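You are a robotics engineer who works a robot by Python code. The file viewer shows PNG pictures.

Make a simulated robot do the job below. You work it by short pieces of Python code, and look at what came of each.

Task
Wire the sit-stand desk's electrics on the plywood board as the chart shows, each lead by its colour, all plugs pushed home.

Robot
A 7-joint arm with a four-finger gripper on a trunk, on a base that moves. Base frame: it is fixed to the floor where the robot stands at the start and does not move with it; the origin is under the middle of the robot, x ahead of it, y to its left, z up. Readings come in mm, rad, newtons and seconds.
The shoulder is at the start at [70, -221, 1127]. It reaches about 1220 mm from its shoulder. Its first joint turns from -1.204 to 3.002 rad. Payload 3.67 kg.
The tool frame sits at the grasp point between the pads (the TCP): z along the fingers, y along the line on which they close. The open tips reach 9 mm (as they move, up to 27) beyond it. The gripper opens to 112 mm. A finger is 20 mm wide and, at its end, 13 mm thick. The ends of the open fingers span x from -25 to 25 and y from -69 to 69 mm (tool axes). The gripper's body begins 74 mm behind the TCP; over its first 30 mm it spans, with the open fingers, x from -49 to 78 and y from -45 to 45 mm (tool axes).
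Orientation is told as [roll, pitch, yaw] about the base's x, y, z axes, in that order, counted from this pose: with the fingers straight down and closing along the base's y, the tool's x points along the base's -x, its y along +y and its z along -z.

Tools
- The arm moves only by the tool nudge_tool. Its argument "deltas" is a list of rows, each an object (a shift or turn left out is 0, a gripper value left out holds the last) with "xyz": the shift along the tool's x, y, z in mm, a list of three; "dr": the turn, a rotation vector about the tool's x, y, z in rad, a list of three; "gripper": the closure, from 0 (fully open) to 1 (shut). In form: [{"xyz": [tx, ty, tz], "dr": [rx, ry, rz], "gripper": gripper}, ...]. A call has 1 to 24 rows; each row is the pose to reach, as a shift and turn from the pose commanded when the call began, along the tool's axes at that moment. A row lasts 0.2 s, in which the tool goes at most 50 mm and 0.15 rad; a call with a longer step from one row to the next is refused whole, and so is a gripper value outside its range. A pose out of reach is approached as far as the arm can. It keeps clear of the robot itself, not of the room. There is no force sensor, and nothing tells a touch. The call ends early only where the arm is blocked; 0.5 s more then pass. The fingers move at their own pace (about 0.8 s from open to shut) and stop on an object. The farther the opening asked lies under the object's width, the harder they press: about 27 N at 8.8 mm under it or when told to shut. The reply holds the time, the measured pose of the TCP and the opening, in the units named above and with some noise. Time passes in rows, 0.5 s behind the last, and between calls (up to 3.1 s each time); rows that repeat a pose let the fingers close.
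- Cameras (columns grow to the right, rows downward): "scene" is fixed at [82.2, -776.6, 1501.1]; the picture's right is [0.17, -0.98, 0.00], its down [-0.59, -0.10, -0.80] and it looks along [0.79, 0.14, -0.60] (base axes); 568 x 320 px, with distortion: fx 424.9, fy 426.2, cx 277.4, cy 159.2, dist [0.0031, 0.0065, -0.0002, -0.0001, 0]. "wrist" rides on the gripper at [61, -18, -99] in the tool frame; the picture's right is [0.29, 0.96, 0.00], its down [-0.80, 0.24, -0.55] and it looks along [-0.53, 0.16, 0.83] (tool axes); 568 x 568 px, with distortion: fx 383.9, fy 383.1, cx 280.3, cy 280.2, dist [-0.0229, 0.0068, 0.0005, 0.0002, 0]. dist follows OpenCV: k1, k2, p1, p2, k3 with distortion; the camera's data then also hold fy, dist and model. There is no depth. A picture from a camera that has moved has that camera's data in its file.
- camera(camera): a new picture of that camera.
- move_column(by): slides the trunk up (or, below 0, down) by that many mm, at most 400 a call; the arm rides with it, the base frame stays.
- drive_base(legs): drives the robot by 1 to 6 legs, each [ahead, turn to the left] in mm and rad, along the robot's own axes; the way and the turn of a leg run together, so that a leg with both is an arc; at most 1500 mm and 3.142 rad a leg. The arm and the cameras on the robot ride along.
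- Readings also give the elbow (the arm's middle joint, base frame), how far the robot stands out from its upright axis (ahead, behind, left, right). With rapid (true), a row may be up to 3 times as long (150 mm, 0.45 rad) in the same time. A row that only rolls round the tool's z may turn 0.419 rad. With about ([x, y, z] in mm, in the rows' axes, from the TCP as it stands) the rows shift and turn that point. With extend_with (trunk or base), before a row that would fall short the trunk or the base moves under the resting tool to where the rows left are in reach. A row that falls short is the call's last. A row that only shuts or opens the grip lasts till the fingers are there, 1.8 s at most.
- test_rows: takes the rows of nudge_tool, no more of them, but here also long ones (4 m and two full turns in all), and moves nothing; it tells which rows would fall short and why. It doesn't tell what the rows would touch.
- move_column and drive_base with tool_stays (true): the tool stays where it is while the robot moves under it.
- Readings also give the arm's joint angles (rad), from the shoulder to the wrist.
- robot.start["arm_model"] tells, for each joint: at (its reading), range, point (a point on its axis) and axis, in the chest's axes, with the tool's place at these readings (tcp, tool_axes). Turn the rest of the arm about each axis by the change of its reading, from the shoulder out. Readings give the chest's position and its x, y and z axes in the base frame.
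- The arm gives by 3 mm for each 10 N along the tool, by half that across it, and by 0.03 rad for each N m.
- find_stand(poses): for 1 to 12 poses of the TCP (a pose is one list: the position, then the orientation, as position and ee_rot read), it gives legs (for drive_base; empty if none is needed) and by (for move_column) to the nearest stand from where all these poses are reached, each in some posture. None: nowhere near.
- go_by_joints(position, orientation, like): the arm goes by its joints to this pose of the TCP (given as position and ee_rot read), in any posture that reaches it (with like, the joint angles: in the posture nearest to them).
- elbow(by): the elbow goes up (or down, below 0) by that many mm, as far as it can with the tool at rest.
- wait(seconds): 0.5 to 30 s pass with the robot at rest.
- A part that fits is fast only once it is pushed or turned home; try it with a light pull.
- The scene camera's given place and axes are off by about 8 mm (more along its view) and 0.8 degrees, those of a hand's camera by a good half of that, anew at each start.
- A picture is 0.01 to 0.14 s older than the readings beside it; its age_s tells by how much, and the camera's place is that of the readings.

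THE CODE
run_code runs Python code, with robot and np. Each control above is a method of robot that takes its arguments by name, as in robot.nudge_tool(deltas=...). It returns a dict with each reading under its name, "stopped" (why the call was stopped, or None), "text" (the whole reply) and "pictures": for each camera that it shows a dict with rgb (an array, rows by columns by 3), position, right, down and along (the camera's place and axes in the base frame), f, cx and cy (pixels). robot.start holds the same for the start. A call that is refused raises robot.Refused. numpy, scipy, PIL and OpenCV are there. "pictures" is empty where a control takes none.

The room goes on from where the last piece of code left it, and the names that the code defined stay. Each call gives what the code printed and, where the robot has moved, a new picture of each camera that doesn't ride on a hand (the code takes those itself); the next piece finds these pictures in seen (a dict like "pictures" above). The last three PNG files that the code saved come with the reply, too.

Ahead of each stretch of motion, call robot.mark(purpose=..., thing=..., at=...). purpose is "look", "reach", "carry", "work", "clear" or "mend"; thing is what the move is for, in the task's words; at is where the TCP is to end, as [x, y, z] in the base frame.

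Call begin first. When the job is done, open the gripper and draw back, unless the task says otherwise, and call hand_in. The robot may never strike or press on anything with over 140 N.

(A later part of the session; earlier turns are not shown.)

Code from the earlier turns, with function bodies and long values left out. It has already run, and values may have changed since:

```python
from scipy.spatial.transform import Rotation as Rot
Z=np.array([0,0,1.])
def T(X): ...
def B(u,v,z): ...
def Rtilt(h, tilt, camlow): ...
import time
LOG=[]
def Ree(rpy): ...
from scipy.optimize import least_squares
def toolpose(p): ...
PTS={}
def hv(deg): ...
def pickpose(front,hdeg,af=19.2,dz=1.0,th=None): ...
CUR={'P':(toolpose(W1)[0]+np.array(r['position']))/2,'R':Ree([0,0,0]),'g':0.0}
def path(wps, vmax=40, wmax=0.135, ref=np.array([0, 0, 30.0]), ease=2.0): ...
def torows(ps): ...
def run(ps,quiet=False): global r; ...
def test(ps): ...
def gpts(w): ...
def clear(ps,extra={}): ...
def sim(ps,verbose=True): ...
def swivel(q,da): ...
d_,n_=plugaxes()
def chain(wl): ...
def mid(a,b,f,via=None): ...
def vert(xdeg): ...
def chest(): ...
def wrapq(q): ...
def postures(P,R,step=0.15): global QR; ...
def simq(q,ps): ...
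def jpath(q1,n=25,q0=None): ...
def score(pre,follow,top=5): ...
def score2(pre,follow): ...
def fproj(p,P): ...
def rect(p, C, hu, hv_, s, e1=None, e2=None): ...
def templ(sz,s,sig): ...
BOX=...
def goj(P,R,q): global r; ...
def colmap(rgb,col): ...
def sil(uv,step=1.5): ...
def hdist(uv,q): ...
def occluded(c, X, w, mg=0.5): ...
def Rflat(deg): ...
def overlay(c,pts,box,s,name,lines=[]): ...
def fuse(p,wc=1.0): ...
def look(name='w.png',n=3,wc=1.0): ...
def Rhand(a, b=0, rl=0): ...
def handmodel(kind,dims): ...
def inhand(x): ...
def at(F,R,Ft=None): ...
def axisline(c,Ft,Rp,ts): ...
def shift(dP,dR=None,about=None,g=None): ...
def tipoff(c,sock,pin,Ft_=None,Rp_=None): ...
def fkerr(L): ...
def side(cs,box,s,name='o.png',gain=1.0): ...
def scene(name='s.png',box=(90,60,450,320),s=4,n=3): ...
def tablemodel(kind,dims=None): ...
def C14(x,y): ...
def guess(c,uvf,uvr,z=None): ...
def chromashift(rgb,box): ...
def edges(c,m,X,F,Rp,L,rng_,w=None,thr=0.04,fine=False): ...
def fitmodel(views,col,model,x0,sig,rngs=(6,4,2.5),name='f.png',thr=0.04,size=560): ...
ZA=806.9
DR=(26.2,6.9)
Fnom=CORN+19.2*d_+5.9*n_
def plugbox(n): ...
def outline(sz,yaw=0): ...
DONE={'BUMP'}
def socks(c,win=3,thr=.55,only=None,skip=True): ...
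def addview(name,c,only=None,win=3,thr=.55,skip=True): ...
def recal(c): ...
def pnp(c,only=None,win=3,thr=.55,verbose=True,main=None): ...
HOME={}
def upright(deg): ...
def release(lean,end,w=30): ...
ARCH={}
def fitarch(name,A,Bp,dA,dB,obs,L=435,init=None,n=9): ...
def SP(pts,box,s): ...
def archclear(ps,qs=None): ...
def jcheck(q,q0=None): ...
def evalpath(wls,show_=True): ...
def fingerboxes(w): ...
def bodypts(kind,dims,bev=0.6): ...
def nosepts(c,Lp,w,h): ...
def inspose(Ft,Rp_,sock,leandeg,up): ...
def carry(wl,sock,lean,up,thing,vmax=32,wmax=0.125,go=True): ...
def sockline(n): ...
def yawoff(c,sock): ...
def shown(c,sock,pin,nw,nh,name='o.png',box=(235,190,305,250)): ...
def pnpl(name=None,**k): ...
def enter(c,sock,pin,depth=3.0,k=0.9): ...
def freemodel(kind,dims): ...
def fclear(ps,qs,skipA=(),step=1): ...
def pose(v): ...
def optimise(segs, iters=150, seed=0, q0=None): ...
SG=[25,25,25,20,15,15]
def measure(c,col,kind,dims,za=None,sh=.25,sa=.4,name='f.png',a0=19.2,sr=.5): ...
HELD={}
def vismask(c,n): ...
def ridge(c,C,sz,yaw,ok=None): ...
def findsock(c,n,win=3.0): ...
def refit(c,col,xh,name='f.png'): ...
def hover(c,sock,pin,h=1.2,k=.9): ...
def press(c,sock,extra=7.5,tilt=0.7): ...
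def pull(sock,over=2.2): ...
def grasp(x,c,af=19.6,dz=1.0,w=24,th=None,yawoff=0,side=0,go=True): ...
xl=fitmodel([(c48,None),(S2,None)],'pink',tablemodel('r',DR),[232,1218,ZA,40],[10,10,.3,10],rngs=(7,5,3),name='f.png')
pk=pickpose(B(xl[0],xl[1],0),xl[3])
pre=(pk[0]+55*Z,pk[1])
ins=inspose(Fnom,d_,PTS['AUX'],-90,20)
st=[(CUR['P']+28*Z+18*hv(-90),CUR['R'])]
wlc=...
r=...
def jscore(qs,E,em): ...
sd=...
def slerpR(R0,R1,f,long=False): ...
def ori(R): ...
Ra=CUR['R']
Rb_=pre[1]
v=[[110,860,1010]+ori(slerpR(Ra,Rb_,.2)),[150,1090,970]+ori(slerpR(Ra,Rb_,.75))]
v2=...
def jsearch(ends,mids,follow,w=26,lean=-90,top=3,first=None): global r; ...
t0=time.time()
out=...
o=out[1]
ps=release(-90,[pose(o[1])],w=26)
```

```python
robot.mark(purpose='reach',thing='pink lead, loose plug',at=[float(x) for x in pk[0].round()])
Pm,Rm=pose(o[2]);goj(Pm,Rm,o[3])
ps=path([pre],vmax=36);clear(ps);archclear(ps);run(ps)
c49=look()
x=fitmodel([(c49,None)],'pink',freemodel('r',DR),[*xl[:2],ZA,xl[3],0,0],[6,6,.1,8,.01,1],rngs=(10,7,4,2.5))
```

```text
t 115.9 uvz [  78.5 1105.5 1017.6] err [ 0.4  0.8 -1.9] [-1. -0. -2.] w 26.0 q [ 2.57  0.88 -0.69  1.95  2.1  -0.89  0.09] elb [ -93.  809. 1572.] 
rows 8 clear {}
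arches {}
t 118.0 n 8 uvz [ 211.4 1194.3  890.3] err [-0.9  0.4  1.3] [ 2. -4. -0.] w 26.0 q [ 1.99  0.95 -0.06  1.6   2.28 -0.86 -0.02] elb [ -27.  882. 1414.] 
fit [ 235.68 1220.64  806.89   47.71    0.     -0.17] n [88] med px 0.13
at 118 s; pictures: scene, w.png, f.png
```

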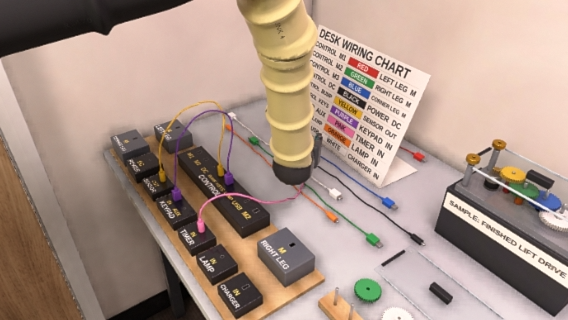

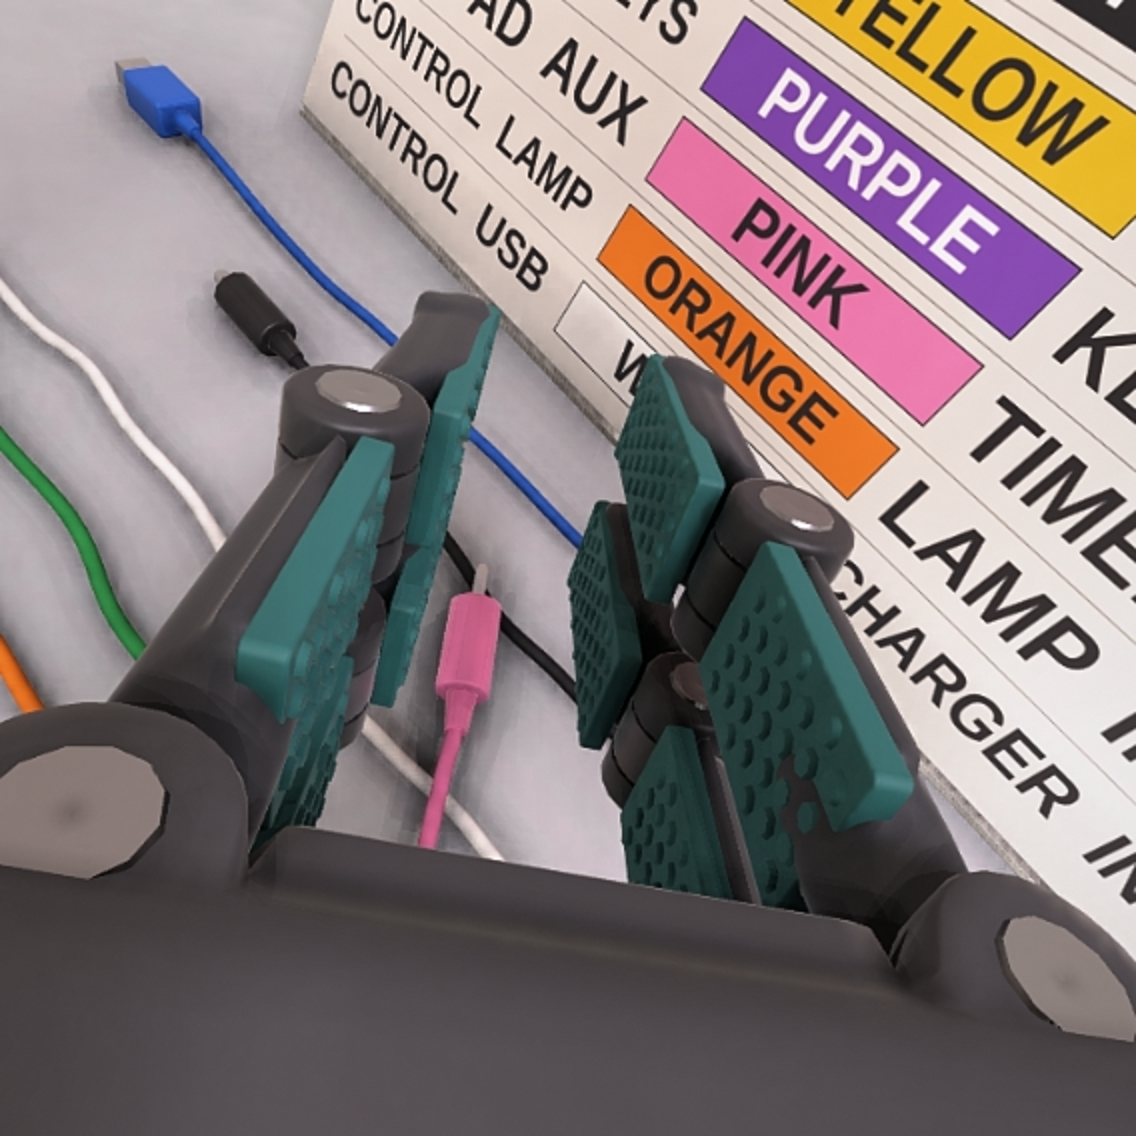

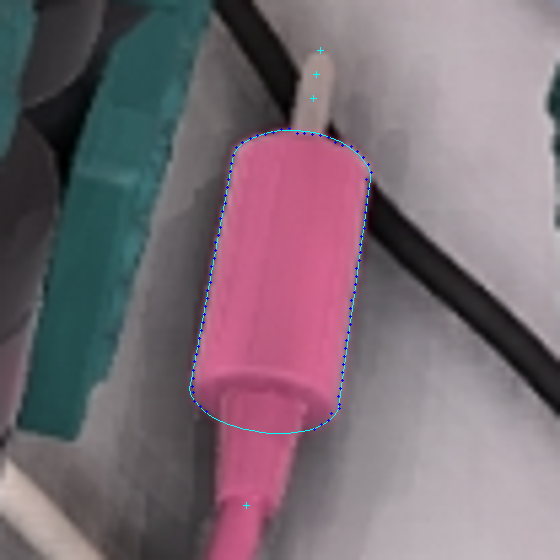

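```python
Pg,Rg=grasp(x,c49,w=22,af=19.3,dz=0.8)
c50=look();HELD.update(kind='r',dims=DR,nose=(14,1.75,1.75))
xh=measure(c50,'pink','r',DR);Ft,Rp=inhand(xh)
ins=inspose(Ft,Rp,PTS['AUX'],-92,20)
b1=optimise([dict(start=[(CUR['P']+50*Z,CUR['R'])],via=[([165,1090,1010,-15,45,0],[15,15,15,10,10,10]),([165,920,1040,-75,8,0],[10,10,10,10,10,10]),([215,845,950,-90,-15,0],[6,6,10,8,8,8])],end=[(ins[0]+25*Z,ins[1]),ins],skip=('pink',),trim=(2,3))],100,1)
ps=path(b1[1][0],vmax=34,wmax=.13);qs,E,em=simq(np.array(r['joint angles']),ps);clear(ps[2:]);archclear(ps,qs)
```

```text
rows 5 clear {'table': (0.8, 4)}
t 119.8 n 7 uvz [ 211.5 1193.8  834.1] err [-0.5 -0.6  0.3] [1. 2. 3.] w 13.9 q [ 1.81  0.94  0.03  1.5   2.23 -0.9   0.03] elb [ -10.  892. 1366.] 
prior h,a 5.72 20.96
fit [20.65  5.74 -0.55 21.   -0.11  0.02] n [60] med px 0.15
score -0.63 [[173.0, 1083.0, 1005.0, -26.0, 48.0, -11.0], [155.0, 918.0, 1038.0, -81.0, 2.0, -7.0], [213.0, 846.0, 952.0, -86.0, -15.0, 1.0]]
   rows,mg,j6,dq,elbow u,u,z,(box,arch) [29.0, 0.12, 0.09, 0.2, -49.0, 171.0, 1371.0, (64, 35)]
rows 28 clear {'front': (23.4, 27), 'pKIN': (13.2, 27)}
arches {'purple': (13, 29, 'fingers'), 'pink': (8, 0, 'fingers')}
at 120 s; pictures: scene, w.png, f.png
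```

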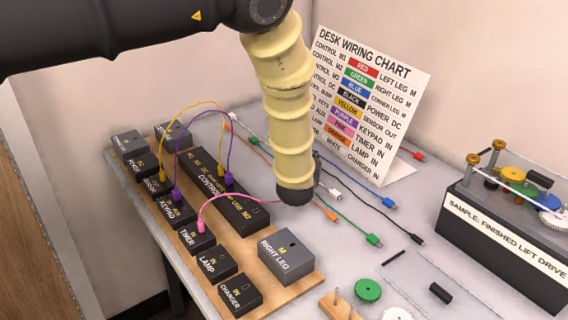

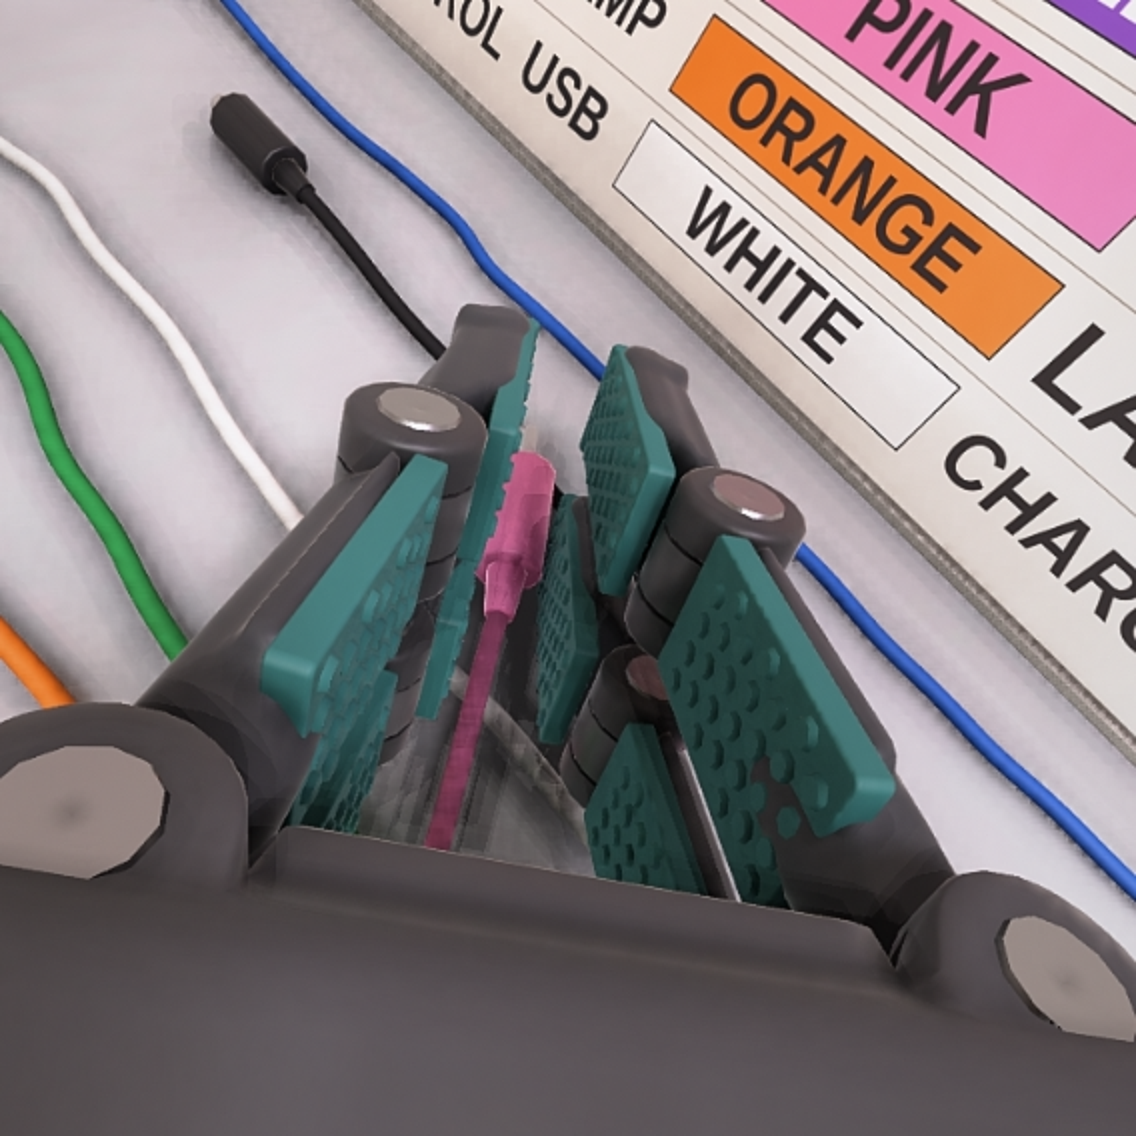

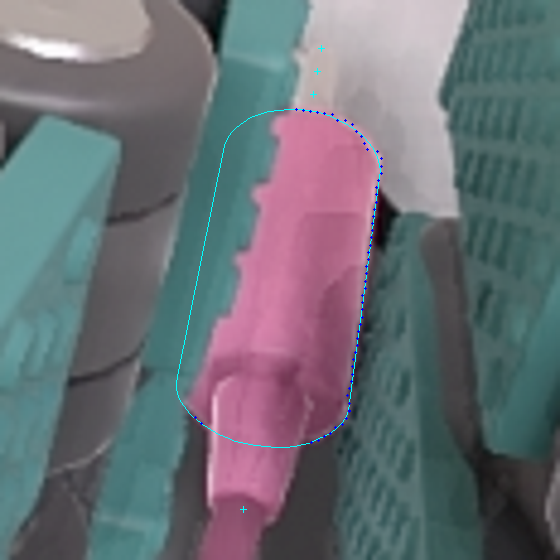

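```python
robot.mark(purpose='carry',thing='pink lead, plug for KEYPAD AUX',at=[float(x) for x in (ins[0]-20*Z).round()])
test(ps);run(ps+[ps[-1]])
c51=pnp(look(),main='AUX');X,ax=tipoff(c51,'AUX',14)
side([c50,c51],(225,180,305,320),6,'o2.png',gain=1.4)
S2=scene(box=(90,60,330,290),s=4)
```

```text
every row is in reach
t 124.2 n 16 uvz [ 149.1 1017.7 1067. ] err [2.1 1.1 0.9] [ 1.  2. -5.] w 13.9 q [ 2.42  0.47 -0.7   1.78  0.84 -0.99  0.06] elb [ 113.  787. 1645.] 
t 128.0 n 15 uvz [230.1 818.  894.9] err [1.4 0.3 0.3] [-4. -1. -3.] w 13.9 q [ 2.22  0.57 -0.09  2.35  0.54  0.68 -0.31] elb [ 128.  840. 1561.] 
pnp shift [0.72 0.51 0.71] [-0.4 -0.1  0.3] {'M2': [-0.0, 0.2], 'AUX': [0.0, 0.0]}
tip [1.58 1.14 6.9 ] axis [-0.     0.004 -1.   ]
at 128 s; pictures: scene, w.png, o2.png, s.png
```

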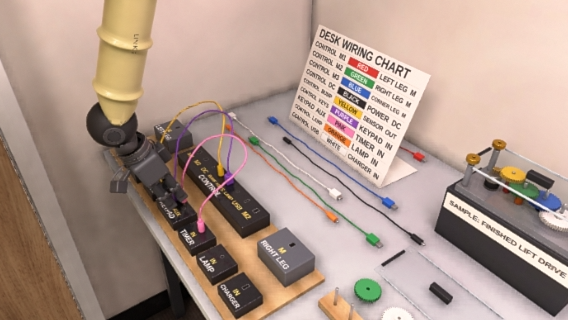

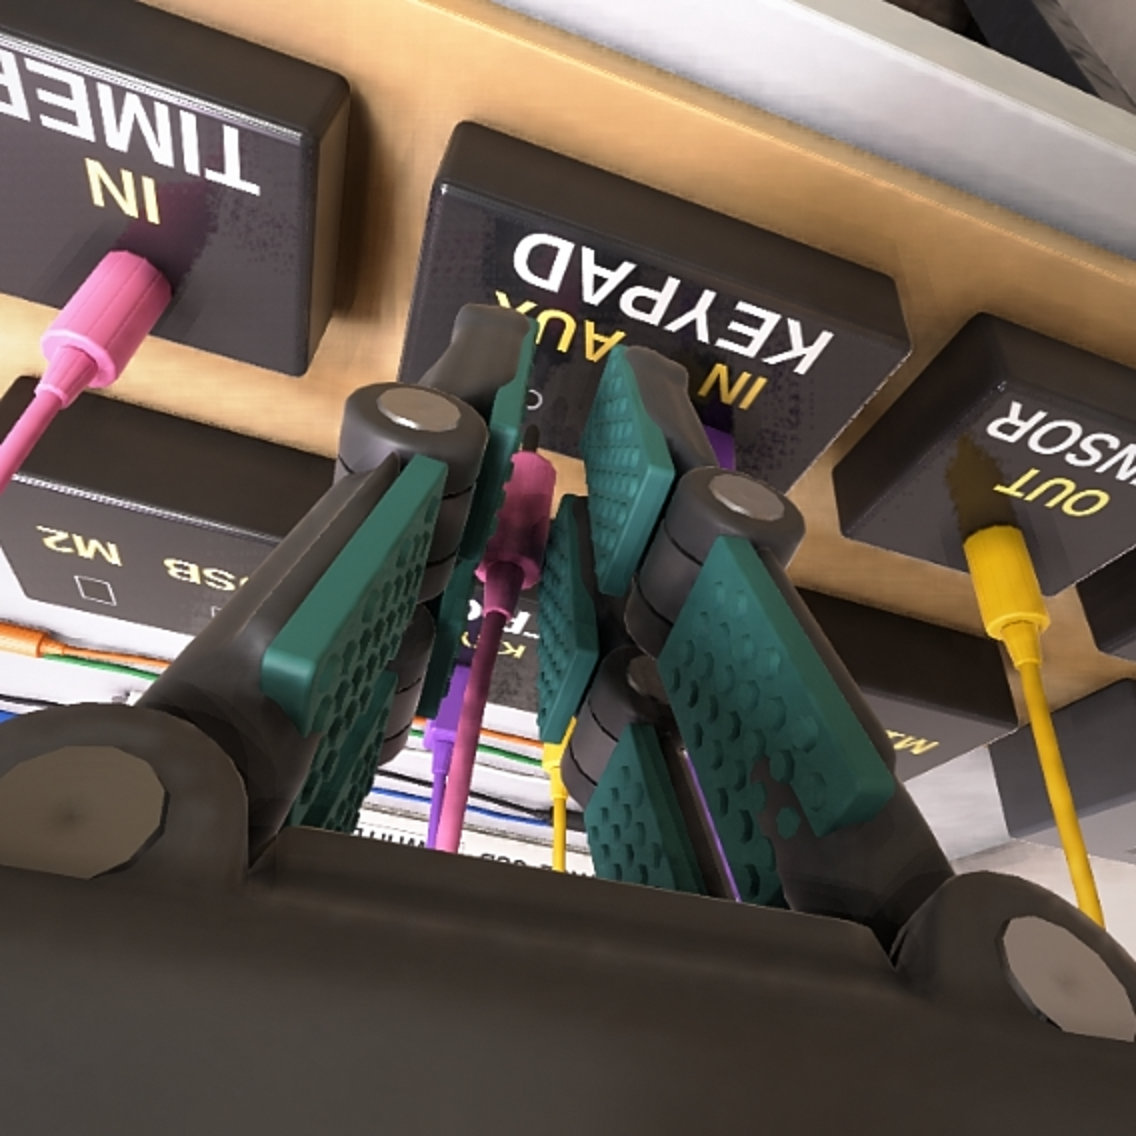

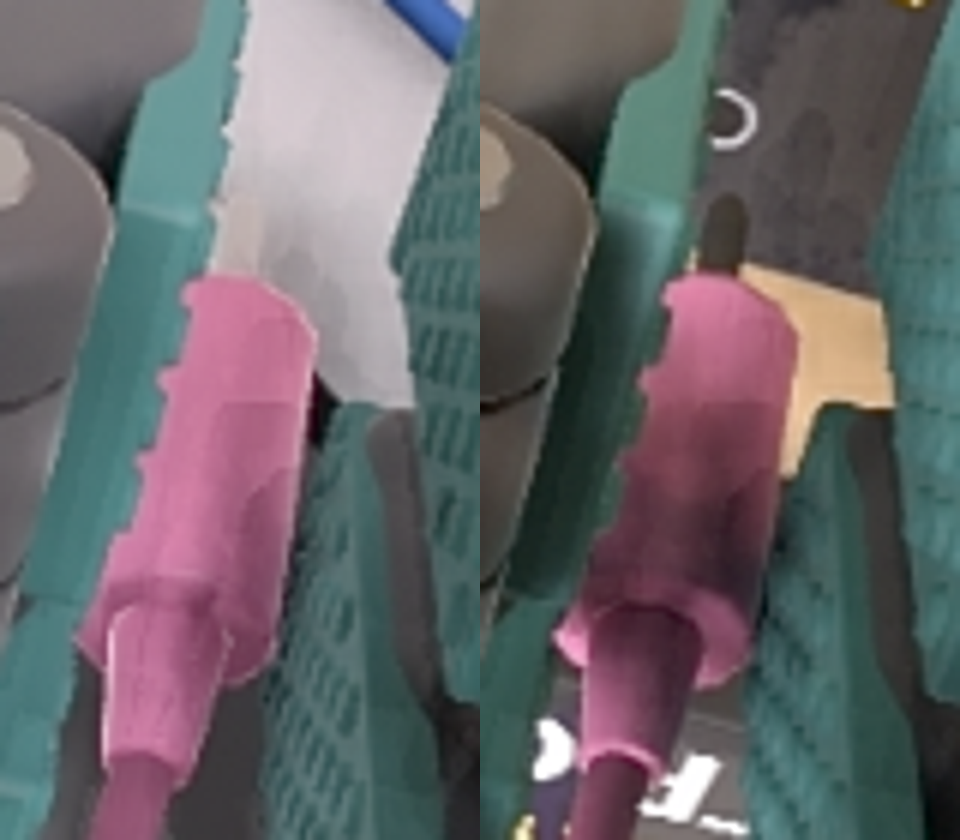

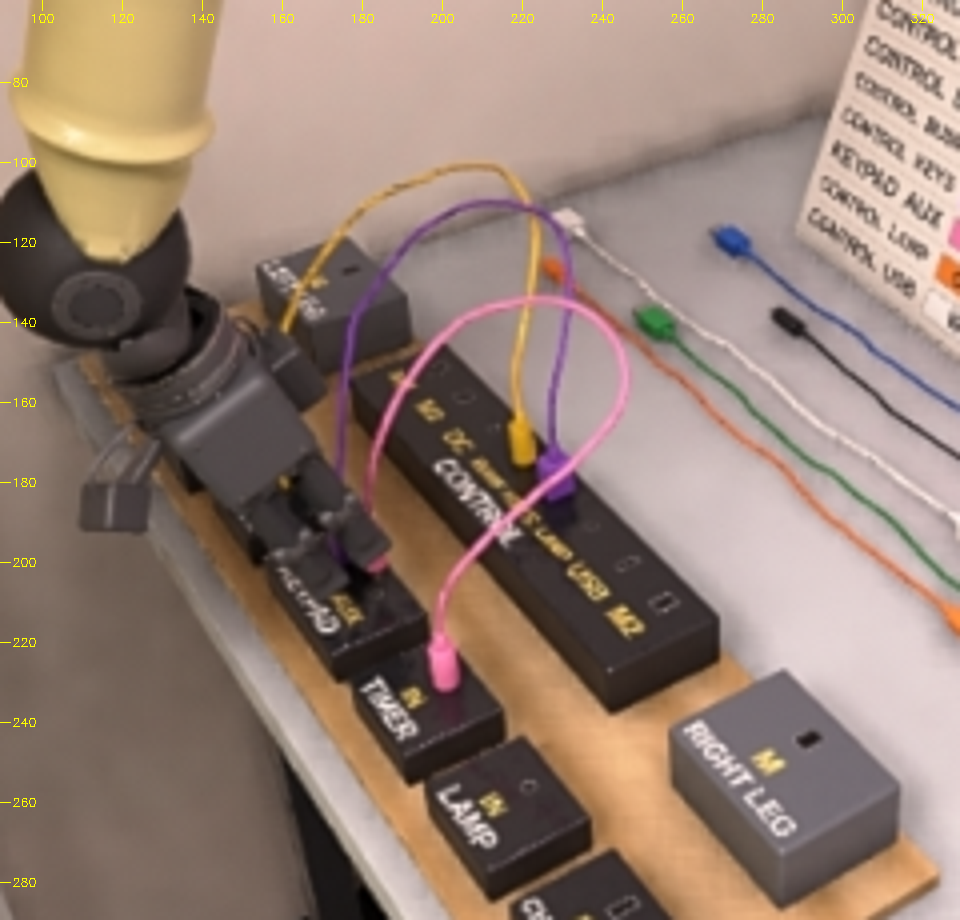

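```python
xh[2]+=.15;Ft,Rp=inhand(xh)
robot.mark(purpose='work',thing='pink plug into KEYPAD AUX',at=[float(x) for x in (CUR['P']-21*Z).round()])
c52,X=hover(c51,'AUX',14,h=1.0,k=1.0)
if np.hypot(*X[:2])<1.0:
    c53,X=enter(c52,'AUX',14,depth=4.5)
    side([c52,c53],(225,170,305,320),6,gain=1.5)
```

```text
tip [1.73 1.13 6.9 ] axis [-0.     0.004 -1.   ]
t 128.9 n 2 uvz [227.2 816.7 889.5] err [0.2 0.2 0.8] [-4. -1. -3.] w 13.9 q [ 2.21  0.58 -0.08  2.35  0.52  0.69 -0.31] elb [ 125.  844. 1556.] 
pnp shift [0.53 0.09 0.55] [-0.5 -0.3  0.3] {'M2': [-0.0, 0.2], 'AUX': [0.0, -0.0]}
tip [-1.11 -0.77  1.15] axis [ 0.001  0.003 -1.   ]
at 129 s; pictures: scene
```

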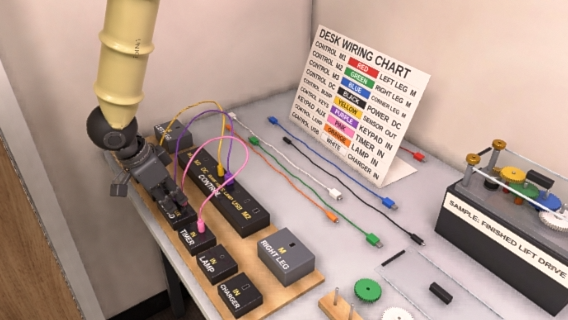

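```python
c53,X=enter(c52,'AUX',14,depth=4.5,k=0.7)
side([c52,c53],(225,170,305,320),6,gain=1.5)
```

```text
tip [-1.11 -0.77  1.15] axis [ 0.001  0.003 -1.   ]
t 129.6 n 2 uvz [228.6 817.3 884. ] err [0.9 0.2 0.9] [-10.  -3.  -2.] w 13.9 q [ 2.19  0.58 -0.07  2.35  0.52  0.7  -0.3 ] elb [ 130.  844. 1551.] 
pnp shift [-0.23  0.01  0.23] [-0.2 -0.2 -0.2] {'M2': [-0.1, 0.0]}
tip [-0.49 -0.61 -4.12] axis [-0.003  0.01  -1.   ]
at 130 s; pictures: scene, o.png
```

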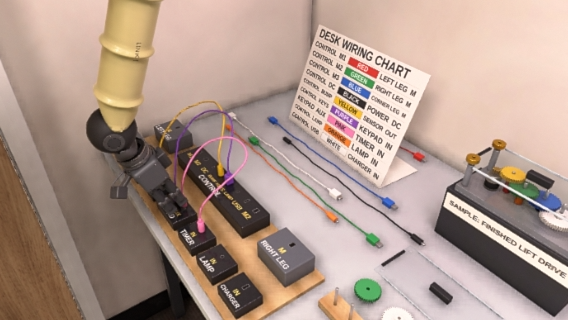

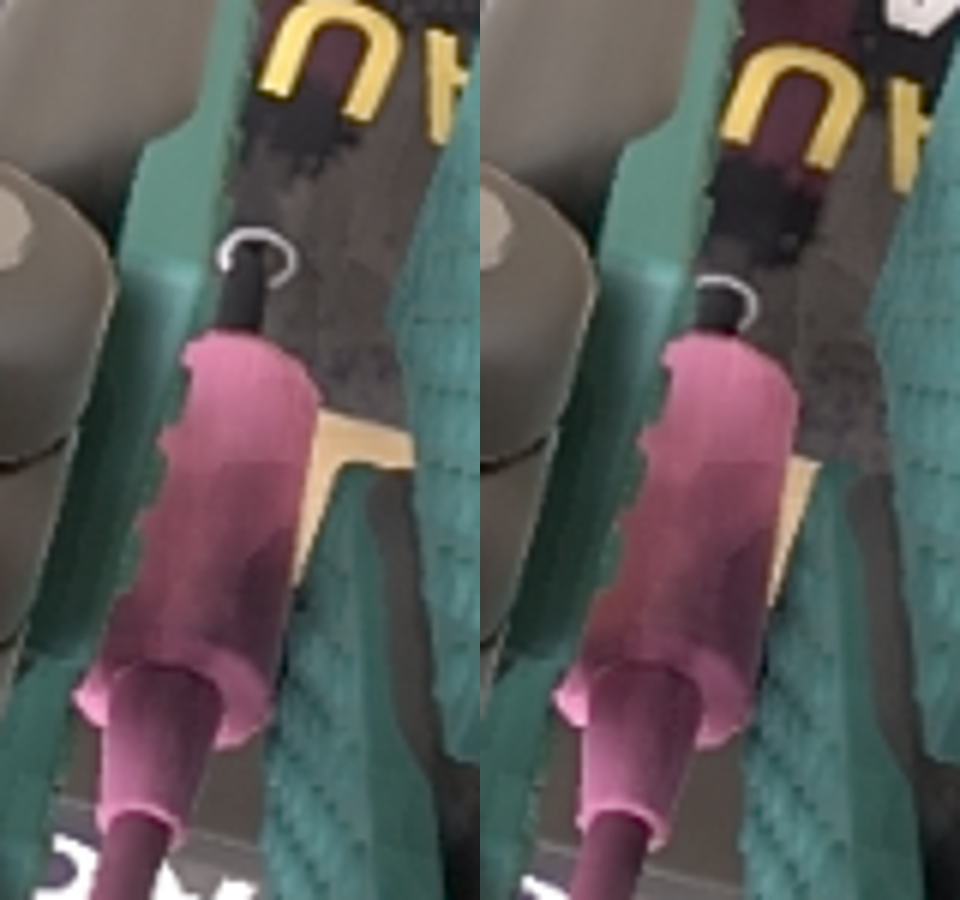

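```python
X,ax=tipoff(c53,'AUX',0);HOME['z']=c53['Pt'][2]-X[2];HOME['tilt']=0;D_=CUR['P'][2]-(HOME['z']-7.5)
zs=[3.5,7]+list(np.arange(9,D_,1.2))+[D_]
run([shift(-z*Z) for z in zs]);c54=pnpl(thr=.5);tipoff(c54,'AUX',0);HOME['act']=c54['Pt'][2]
c55=pull('AUX',1.6)
side([c53,c54,c55],(235,190,305,270),8,gain=1.6)
```

```text
tip [-0.45 -0.74  9.88] axis [-0.003  0.01  -1.   ]
t 131.7 n 10 uvz [228.7 816.4 874. ] err [ 1.  -0.7  7.1] [-16.  -1.   1.] w 13.9 q [ 2.16  0.6  -0.06  2.33  0.5   0.72 -0.3 ] elb [ 121.  851. 1536.] 
pnp shift [-0.36  0.02  0.44] [-0.4 -0.3 -0.3] {'M2': [-0.1, 0.1]}
tip [-0.39 -0.23 -0.14] axis [-0.001  0.016 -1.   ]
t 132.4 n 2 uvz [227.4 817.  874.5] err [-0.4 -0.  -1.2] [ 2. -1.  2.] w 13.9 q [ 2.17  0.6  -0.06  2.33  0.51  0.7  -0.31] elb [ 126.  851. 1538.] 
pnp shift [ 0.41  0.09 -0.18] [0.2 0.2 0.4] {'M2': [0.1, -0.0]}
tip [-0.44 -0.91  0.2 ] axis [-0.    -0.004 -1.   ]
at 133 s; pictures: scene, o.png
```

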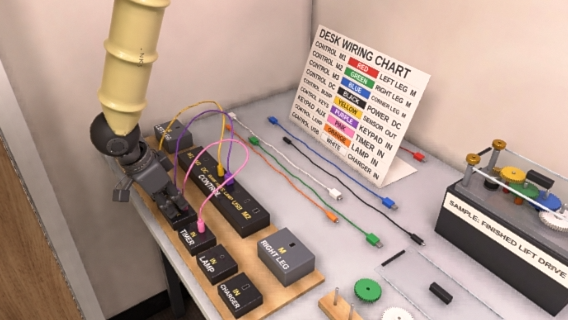

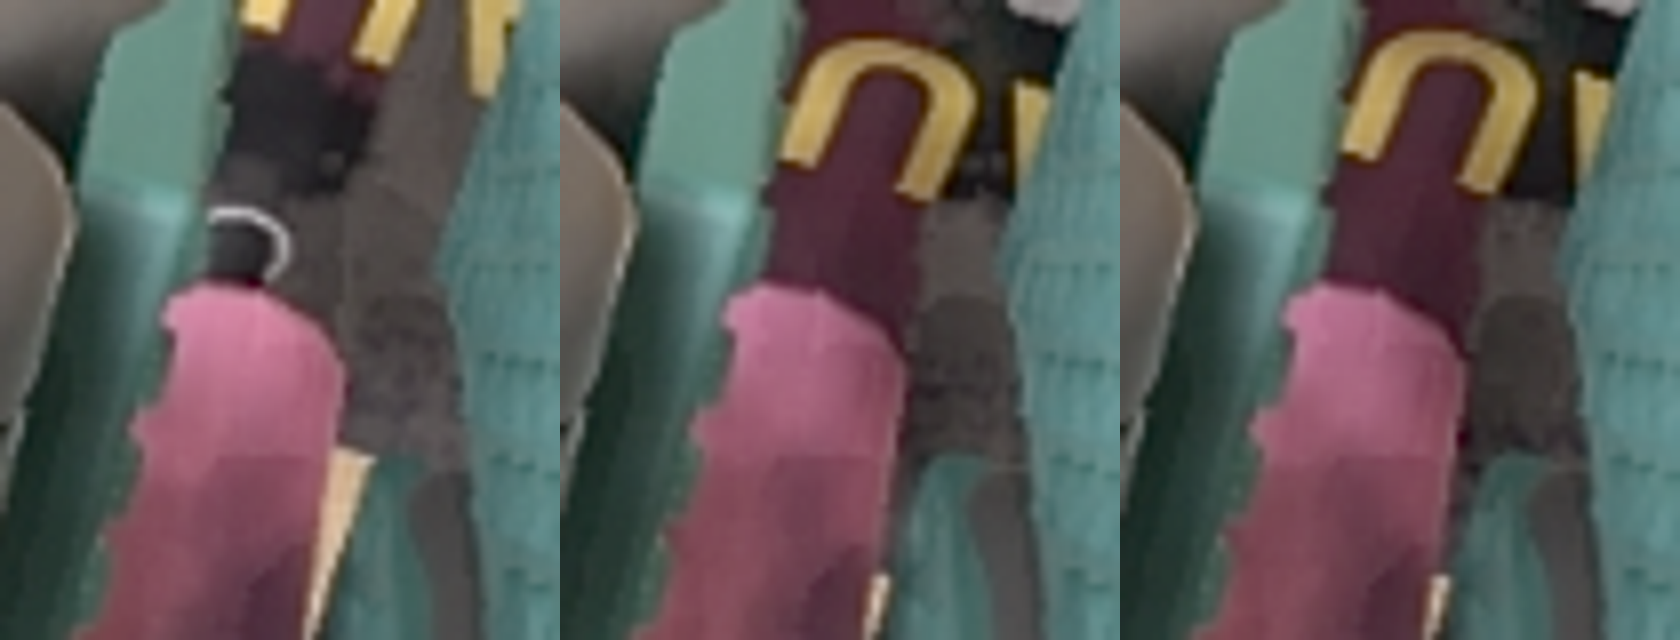

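```python
DONE.add('AUX');plugbox('AUX');HELD.clear();del ARCH['pink']
ps=release(-100,[pose([170,795,945,-92,-19,0])],w=24);clear(ps[2:]);archclear(ps);sim(ps)
robot.mark(purpose='clear',thing='pink plug in KEYPAD AUX',at=[float(x) for x in ps[-1][0].round()])
run(ps)
c56=look();S2=scene(box=(90,60,330,290),s=4)
```

```text
rows 6 clear {'board': (35.0, 0), 'front': (10.0, 0), 'pKIN': (8.6, 0), 'pAUX': (4.4, 0)}
arches {'purple': (9, 1, 'fingers')}
sim q end [ 2.48  0.54 -0.29  2.51  0.54  0.55 -0.36] min [ 2.17  0.54 -0.29  2.33  0.51  0.55 -0.37] max [ 2.48  0.6  -0.06  2.51  0.55  0.71 -0.31] e 0.0562 elbow [  82.  784. 1655.]
t 134.7 n 8 uvz [192.8 775.8 954.9] err [ 23.7   6.6 -26.5] [-5.  0. -3.] w 23.6 q [ 2.41  0.57 -0.2   2.51  0.54  0.66 -0.34] elb [  86.  806. 1623.]
at 135 s; pictures: scene, w.png, s.png
```

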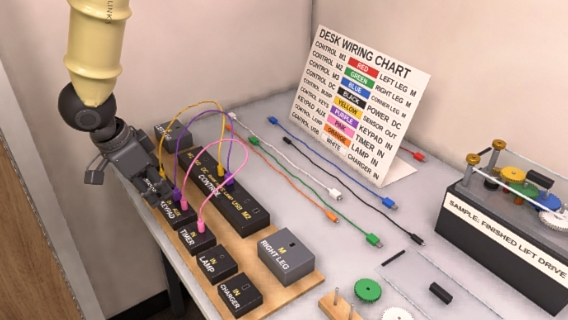

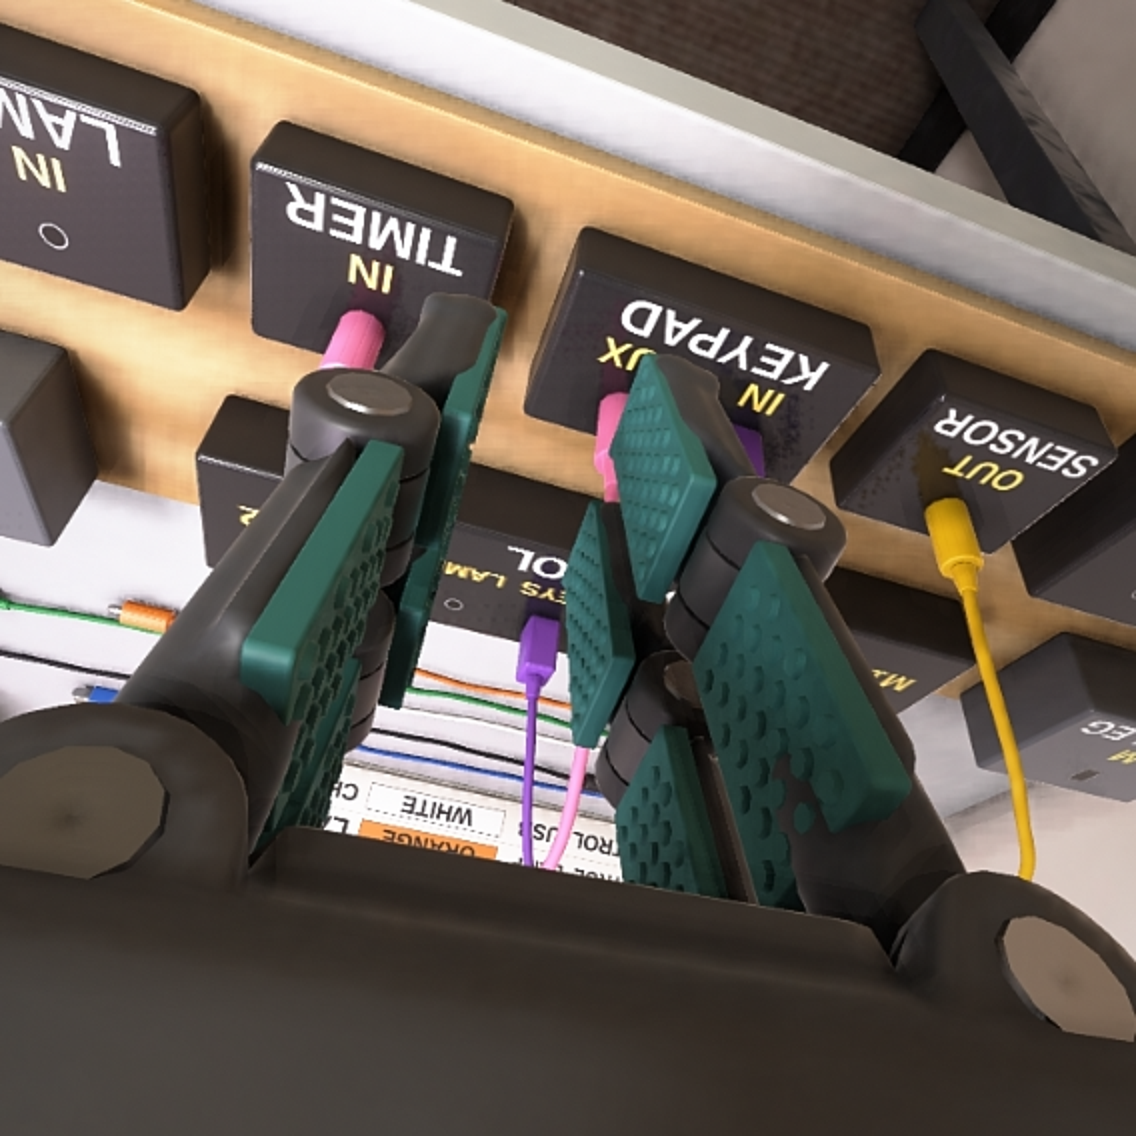

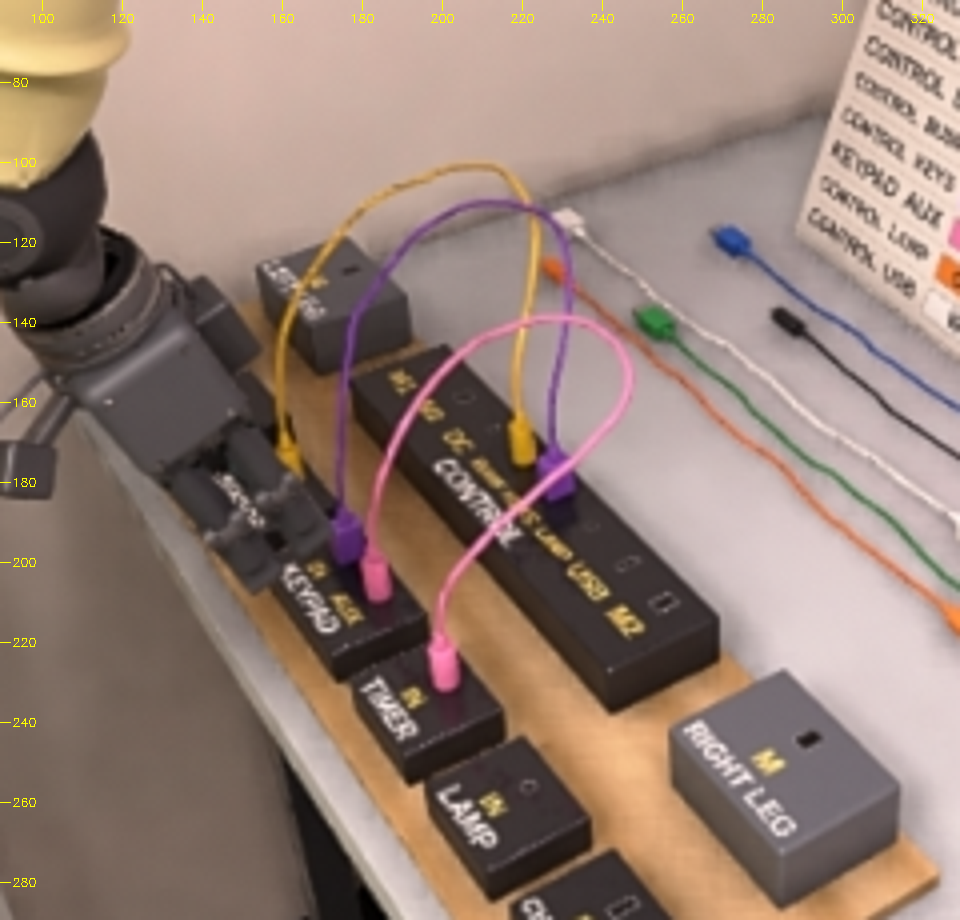

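```python
print(r['text'])
for p,R,g in ps:print(T(p).round(1),(Rot.from_matrix(Ree(r['ee_rot'])@R.T).as_rotvec()*1000).round(1))
print(robot.test_rows(deltas=[{'xyz':[0,0,0]}])['text'])
fitarch('pink',PTS['AUX']+35*Z,PTS['TIMER']+35*Z,Z,Z,[(S2,SP([(373,520),(385,455),(420,390),(470,342),(545,318),(605,330),(630,375),(615,420),(560,472),(500,520),(455,570),(440,615)],(90,60),4)),(c56,SP([(580,760),(572,820),(552,866)],(0,0),2))],init=[B(232,860,940),B(235,930,1000),B(190,990,990),B(140,940,960),B(140,865,920)])
```

```text
time_s: 134.7
position: [682.7, -415.8, 954.9]
ee_rot: [0.0, -0.337, -0.759]
gripper_width: 23.6
joint angles: [2.41, 0.572, -0.201, 2.512, 0.541, 0.656, -0.335]
elbow: [628.3, -512.6, 1623.0]
out of reach, approached as far as the arm can: row 7 (row 7: joint 4 at its end (1 is at the shoulder); short by 26.0 mm and 0.0 rad)
joints allow a turn about the tool's z of: [4.189, -4.538]
trunk travel left (down, up): [-774.0, 66.0]
robot x, y, heading: [248.0, 4.8, -0.002]
stands out: [481.0, 280.0, 300.0, 602.0]
chest position: [244.0, -0.4, 1325.7]
chest axes: [[1.0, -0.0022, -0.0004], [0.0022, 1.0, 0.0004], [0.0004, -0.0004, 1.0]]
[227.7 817.  874.2] [18.9 22.7 -3.7]
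[227.7 817.  874.2] [18.9 22.7 -3.7]
[227.5 812.2 881.2] [18.9 22.7 -3.7]
[224.5 798.9 903. ] [18.7 22.5 -3.7]
[213.2 785.3 932.2] [10.6 12.9 -3.5]
[193.7 775.1 958.3] [ 3.2  4.2 -3.4]
[175.6 770.2 975.9] [-2.  -2.  -3.3]
[169.1 769.2 981.4] [-3.7 -3.9 -3.3]
every row is in reach
pink [[229.0, 845.0, 873.0], [227.0, 853.0, 911.0], [227.0, 873.0, 946.0], [229.0, 902.0, 972.0], [221.0, 937.0, 990.0], [195.0, 966.0, 997.0], [160.0, 973.0, 991.0], [132.0, 953.0, 977.0], [124.0, 919.0, 961.0], [133.0, 885.0, 942.0], [141.0, 857.0, 914.0], [144.0, 845.0, 878.0]] cost 52.7
at 135 s; pictures: scene
```

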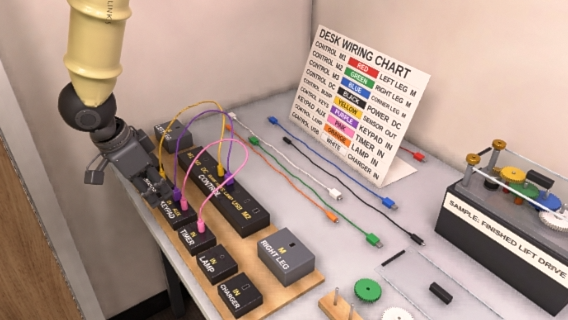

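```python
CUR['P']=(np.array(r['position'])+toolpose(c56['raw'])[0])/2;CUR['R']=slerpR(Ree(r['ee_rot']),toolpose(c56['raw'])[1],.5)
def run(ps,quiet=False,check=True):
    global r
    k=int(np.ceil(len(ps)/24));m=int(np.ceil(len(ps)/k))
    for i in range(0,len(ps),m):
        part=ps[i:i+m];rows=torows(part)
        if check and np.linalg.norm(part[-1][0]-CUR['P'])>40:
            t=robot.test_rows(deltas=rows)['text']
            if 'every row is in reach' not in t: print(t);raise RuntimeError('not in reach')
        r=robot.nudge_tool(deltas=rows)
        CUR['P'],CUR['R'],CUR['g']=part[-1]
        ep=np.array(r['position'])-CUR['P'];er=Rot.from_matrix(Ree(r['ee_rot'])@CUR['R'].T).as_rotvec()
        LOG.append((CUR['P'].copy(),CUR['R'].copy(),CUR['g'],{k:v for k,v in r.items() if k!='pictures'}))
        print('t',r['time_s'],'n',len(part),'uvz',T(r['position']).round(1),'err',T(ep).round(1),(T(er)*1000).round(0),'w',r['gripper_width'],'q',np.round(r['joint angles'],2),'elb',T(r['elbow']).round(),r['stopped'] or '')
        if r['stopped'] or 'out of reach' in r['text']: print(r['text']);raise RuntimeError('stopped')
    return r
pk=pickpose(B(21,1123,0),180);pre=(pk[0]+55*Z,pk[1]);ins=inspose(Fnom,d_,PTS['CLAMP'],180,15)
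b1=optimise([dict(via=[([70,830,935,255,-12,0],[15,10,10,10,8,10]),([0,960,960,215,20,0],SG),([10,1090,900,183,58,0],[15,15,10,8,8,8])],end=[pre],trim=(0,2)),dict(via=[],end=[pk],trim=(9,9)),
   dict(start=[(pk[0]+45*Z,pk[1])],via=[([150,1090,890,180,15,0],[15,10,5,5,10,5]),([190,1030,880,180,-18,0],[5,5,3,3,3,3])],end=[ins],skip=('pink',),trim=(2,3))],80)
```

```text
score 0.74 [[83.0, 835.0, 938.0, 248.0, -12.0, -8.0], [4.0, 960.0, 960.0, 220.0, 26.0, 0.0], [12.0, 1085.0, 896.0, 182.0, 58.0, -2.0], [150.0, 1093.0, 891.0, 180.0, 14.0, 0.0], [190.0, 1034.0, 881.0, 181.0, -20.0, 3.0]]
   rows,mg,j6,dq,elbow u,u,z,(box,arch) [20.0, 0.0, 0.04, 0.17, -73.0, 366.0, 1314.0, (69, 35)]
   rows,mg,j6,dq,elbow u,u,z,(box,arch) [4.0, 0.53, 1.03, 0.04, 355.0, 365.0, 1267.0, None]
   rows,mg,j6,dq,elbow u,u,z,(box,arch) [17.0, 0.5, 0.22, 0.13, -89.0, 363.0, 1274.0, (55, 28)]
at 135 s; pictures: none, as the robot has not moved
```

```python
ps=path(b1[1][0],vmax=36,wmax=.135)
robot.mark(purpose='reach',thing='orange lead, right plug',at=[float(x) for x in pk[0].round()])
run(ps)
c57=look()
x=fitmodel([(c57,None)],'orange',tablemodel('r',DR),[21,1123,ZA,180],[6,6,.05,8],rngs=(10,7,4,2.5))
```

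```text
t 139.2 n 20 uvz [  58.1 1124.5  890.4] err [1.7 1.5 1.4] [-1. -5. -3.] w 23.6 q [ 1.61  0.13 -0.67  1.26 -0.45 -1.03 -0.8 ] elb [ 367.  804. 1314.] 
fit [  23.35 1124.26  806.9   180.65] n [89] med px 0.16
at 139 s; pictures: scene, w.png, f.png
```

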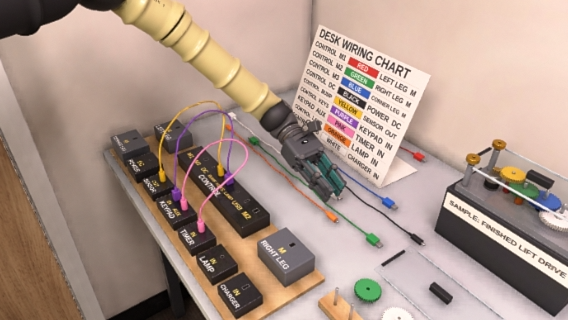

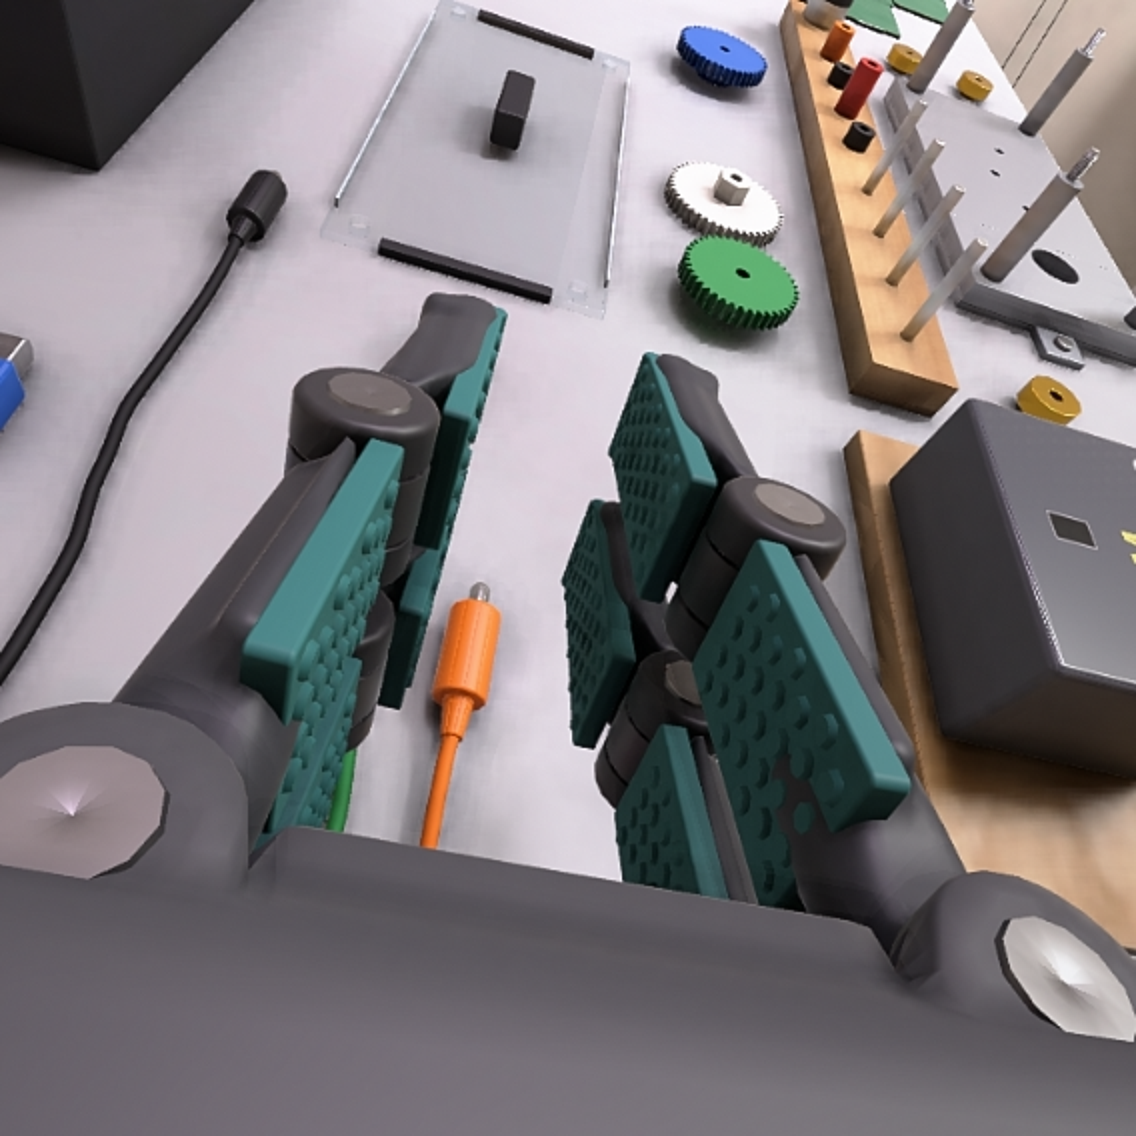

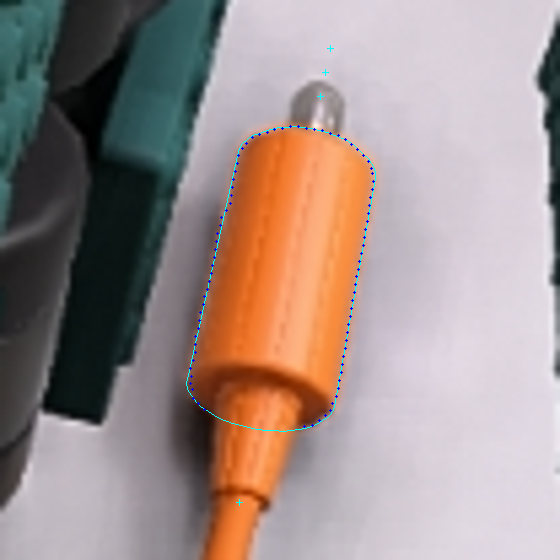

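```python
import inspect
print(x, HELD, DONE)
print(BOX.keys() if hasattr(BOX,'keys') else len(BOX))
print(ARCH.keys())
from PIL import Image
Image.fromarray(c57['rgb']).save('a.png')
c=robot.camera(camera='scene')['pictures']['scene']
Image.fromarray(c['rgb']).resize((1420,800),Image.LANCZOS).save('b.png')
```

```text
[  23.348 1124.263  806.896  180.646] {} {'KEYS', 'SENSOR', 'BUMP', 'TIMER', 'AUX', 'KIN'}
dict_keys(['table', 'board', 'ctl', 'lleg', 'rleg', 'corner', 'front', 'power', 'wallL', 'wallB', 'sample', 'pBUMP', 'pSENSOR', 'pKEYS', 'pKIN', 'pTIMER', 'pAUX'])
dict_keys(['yellow', 'purple', 'pink'])
at 139 s; pictures: a.png, b.png
```

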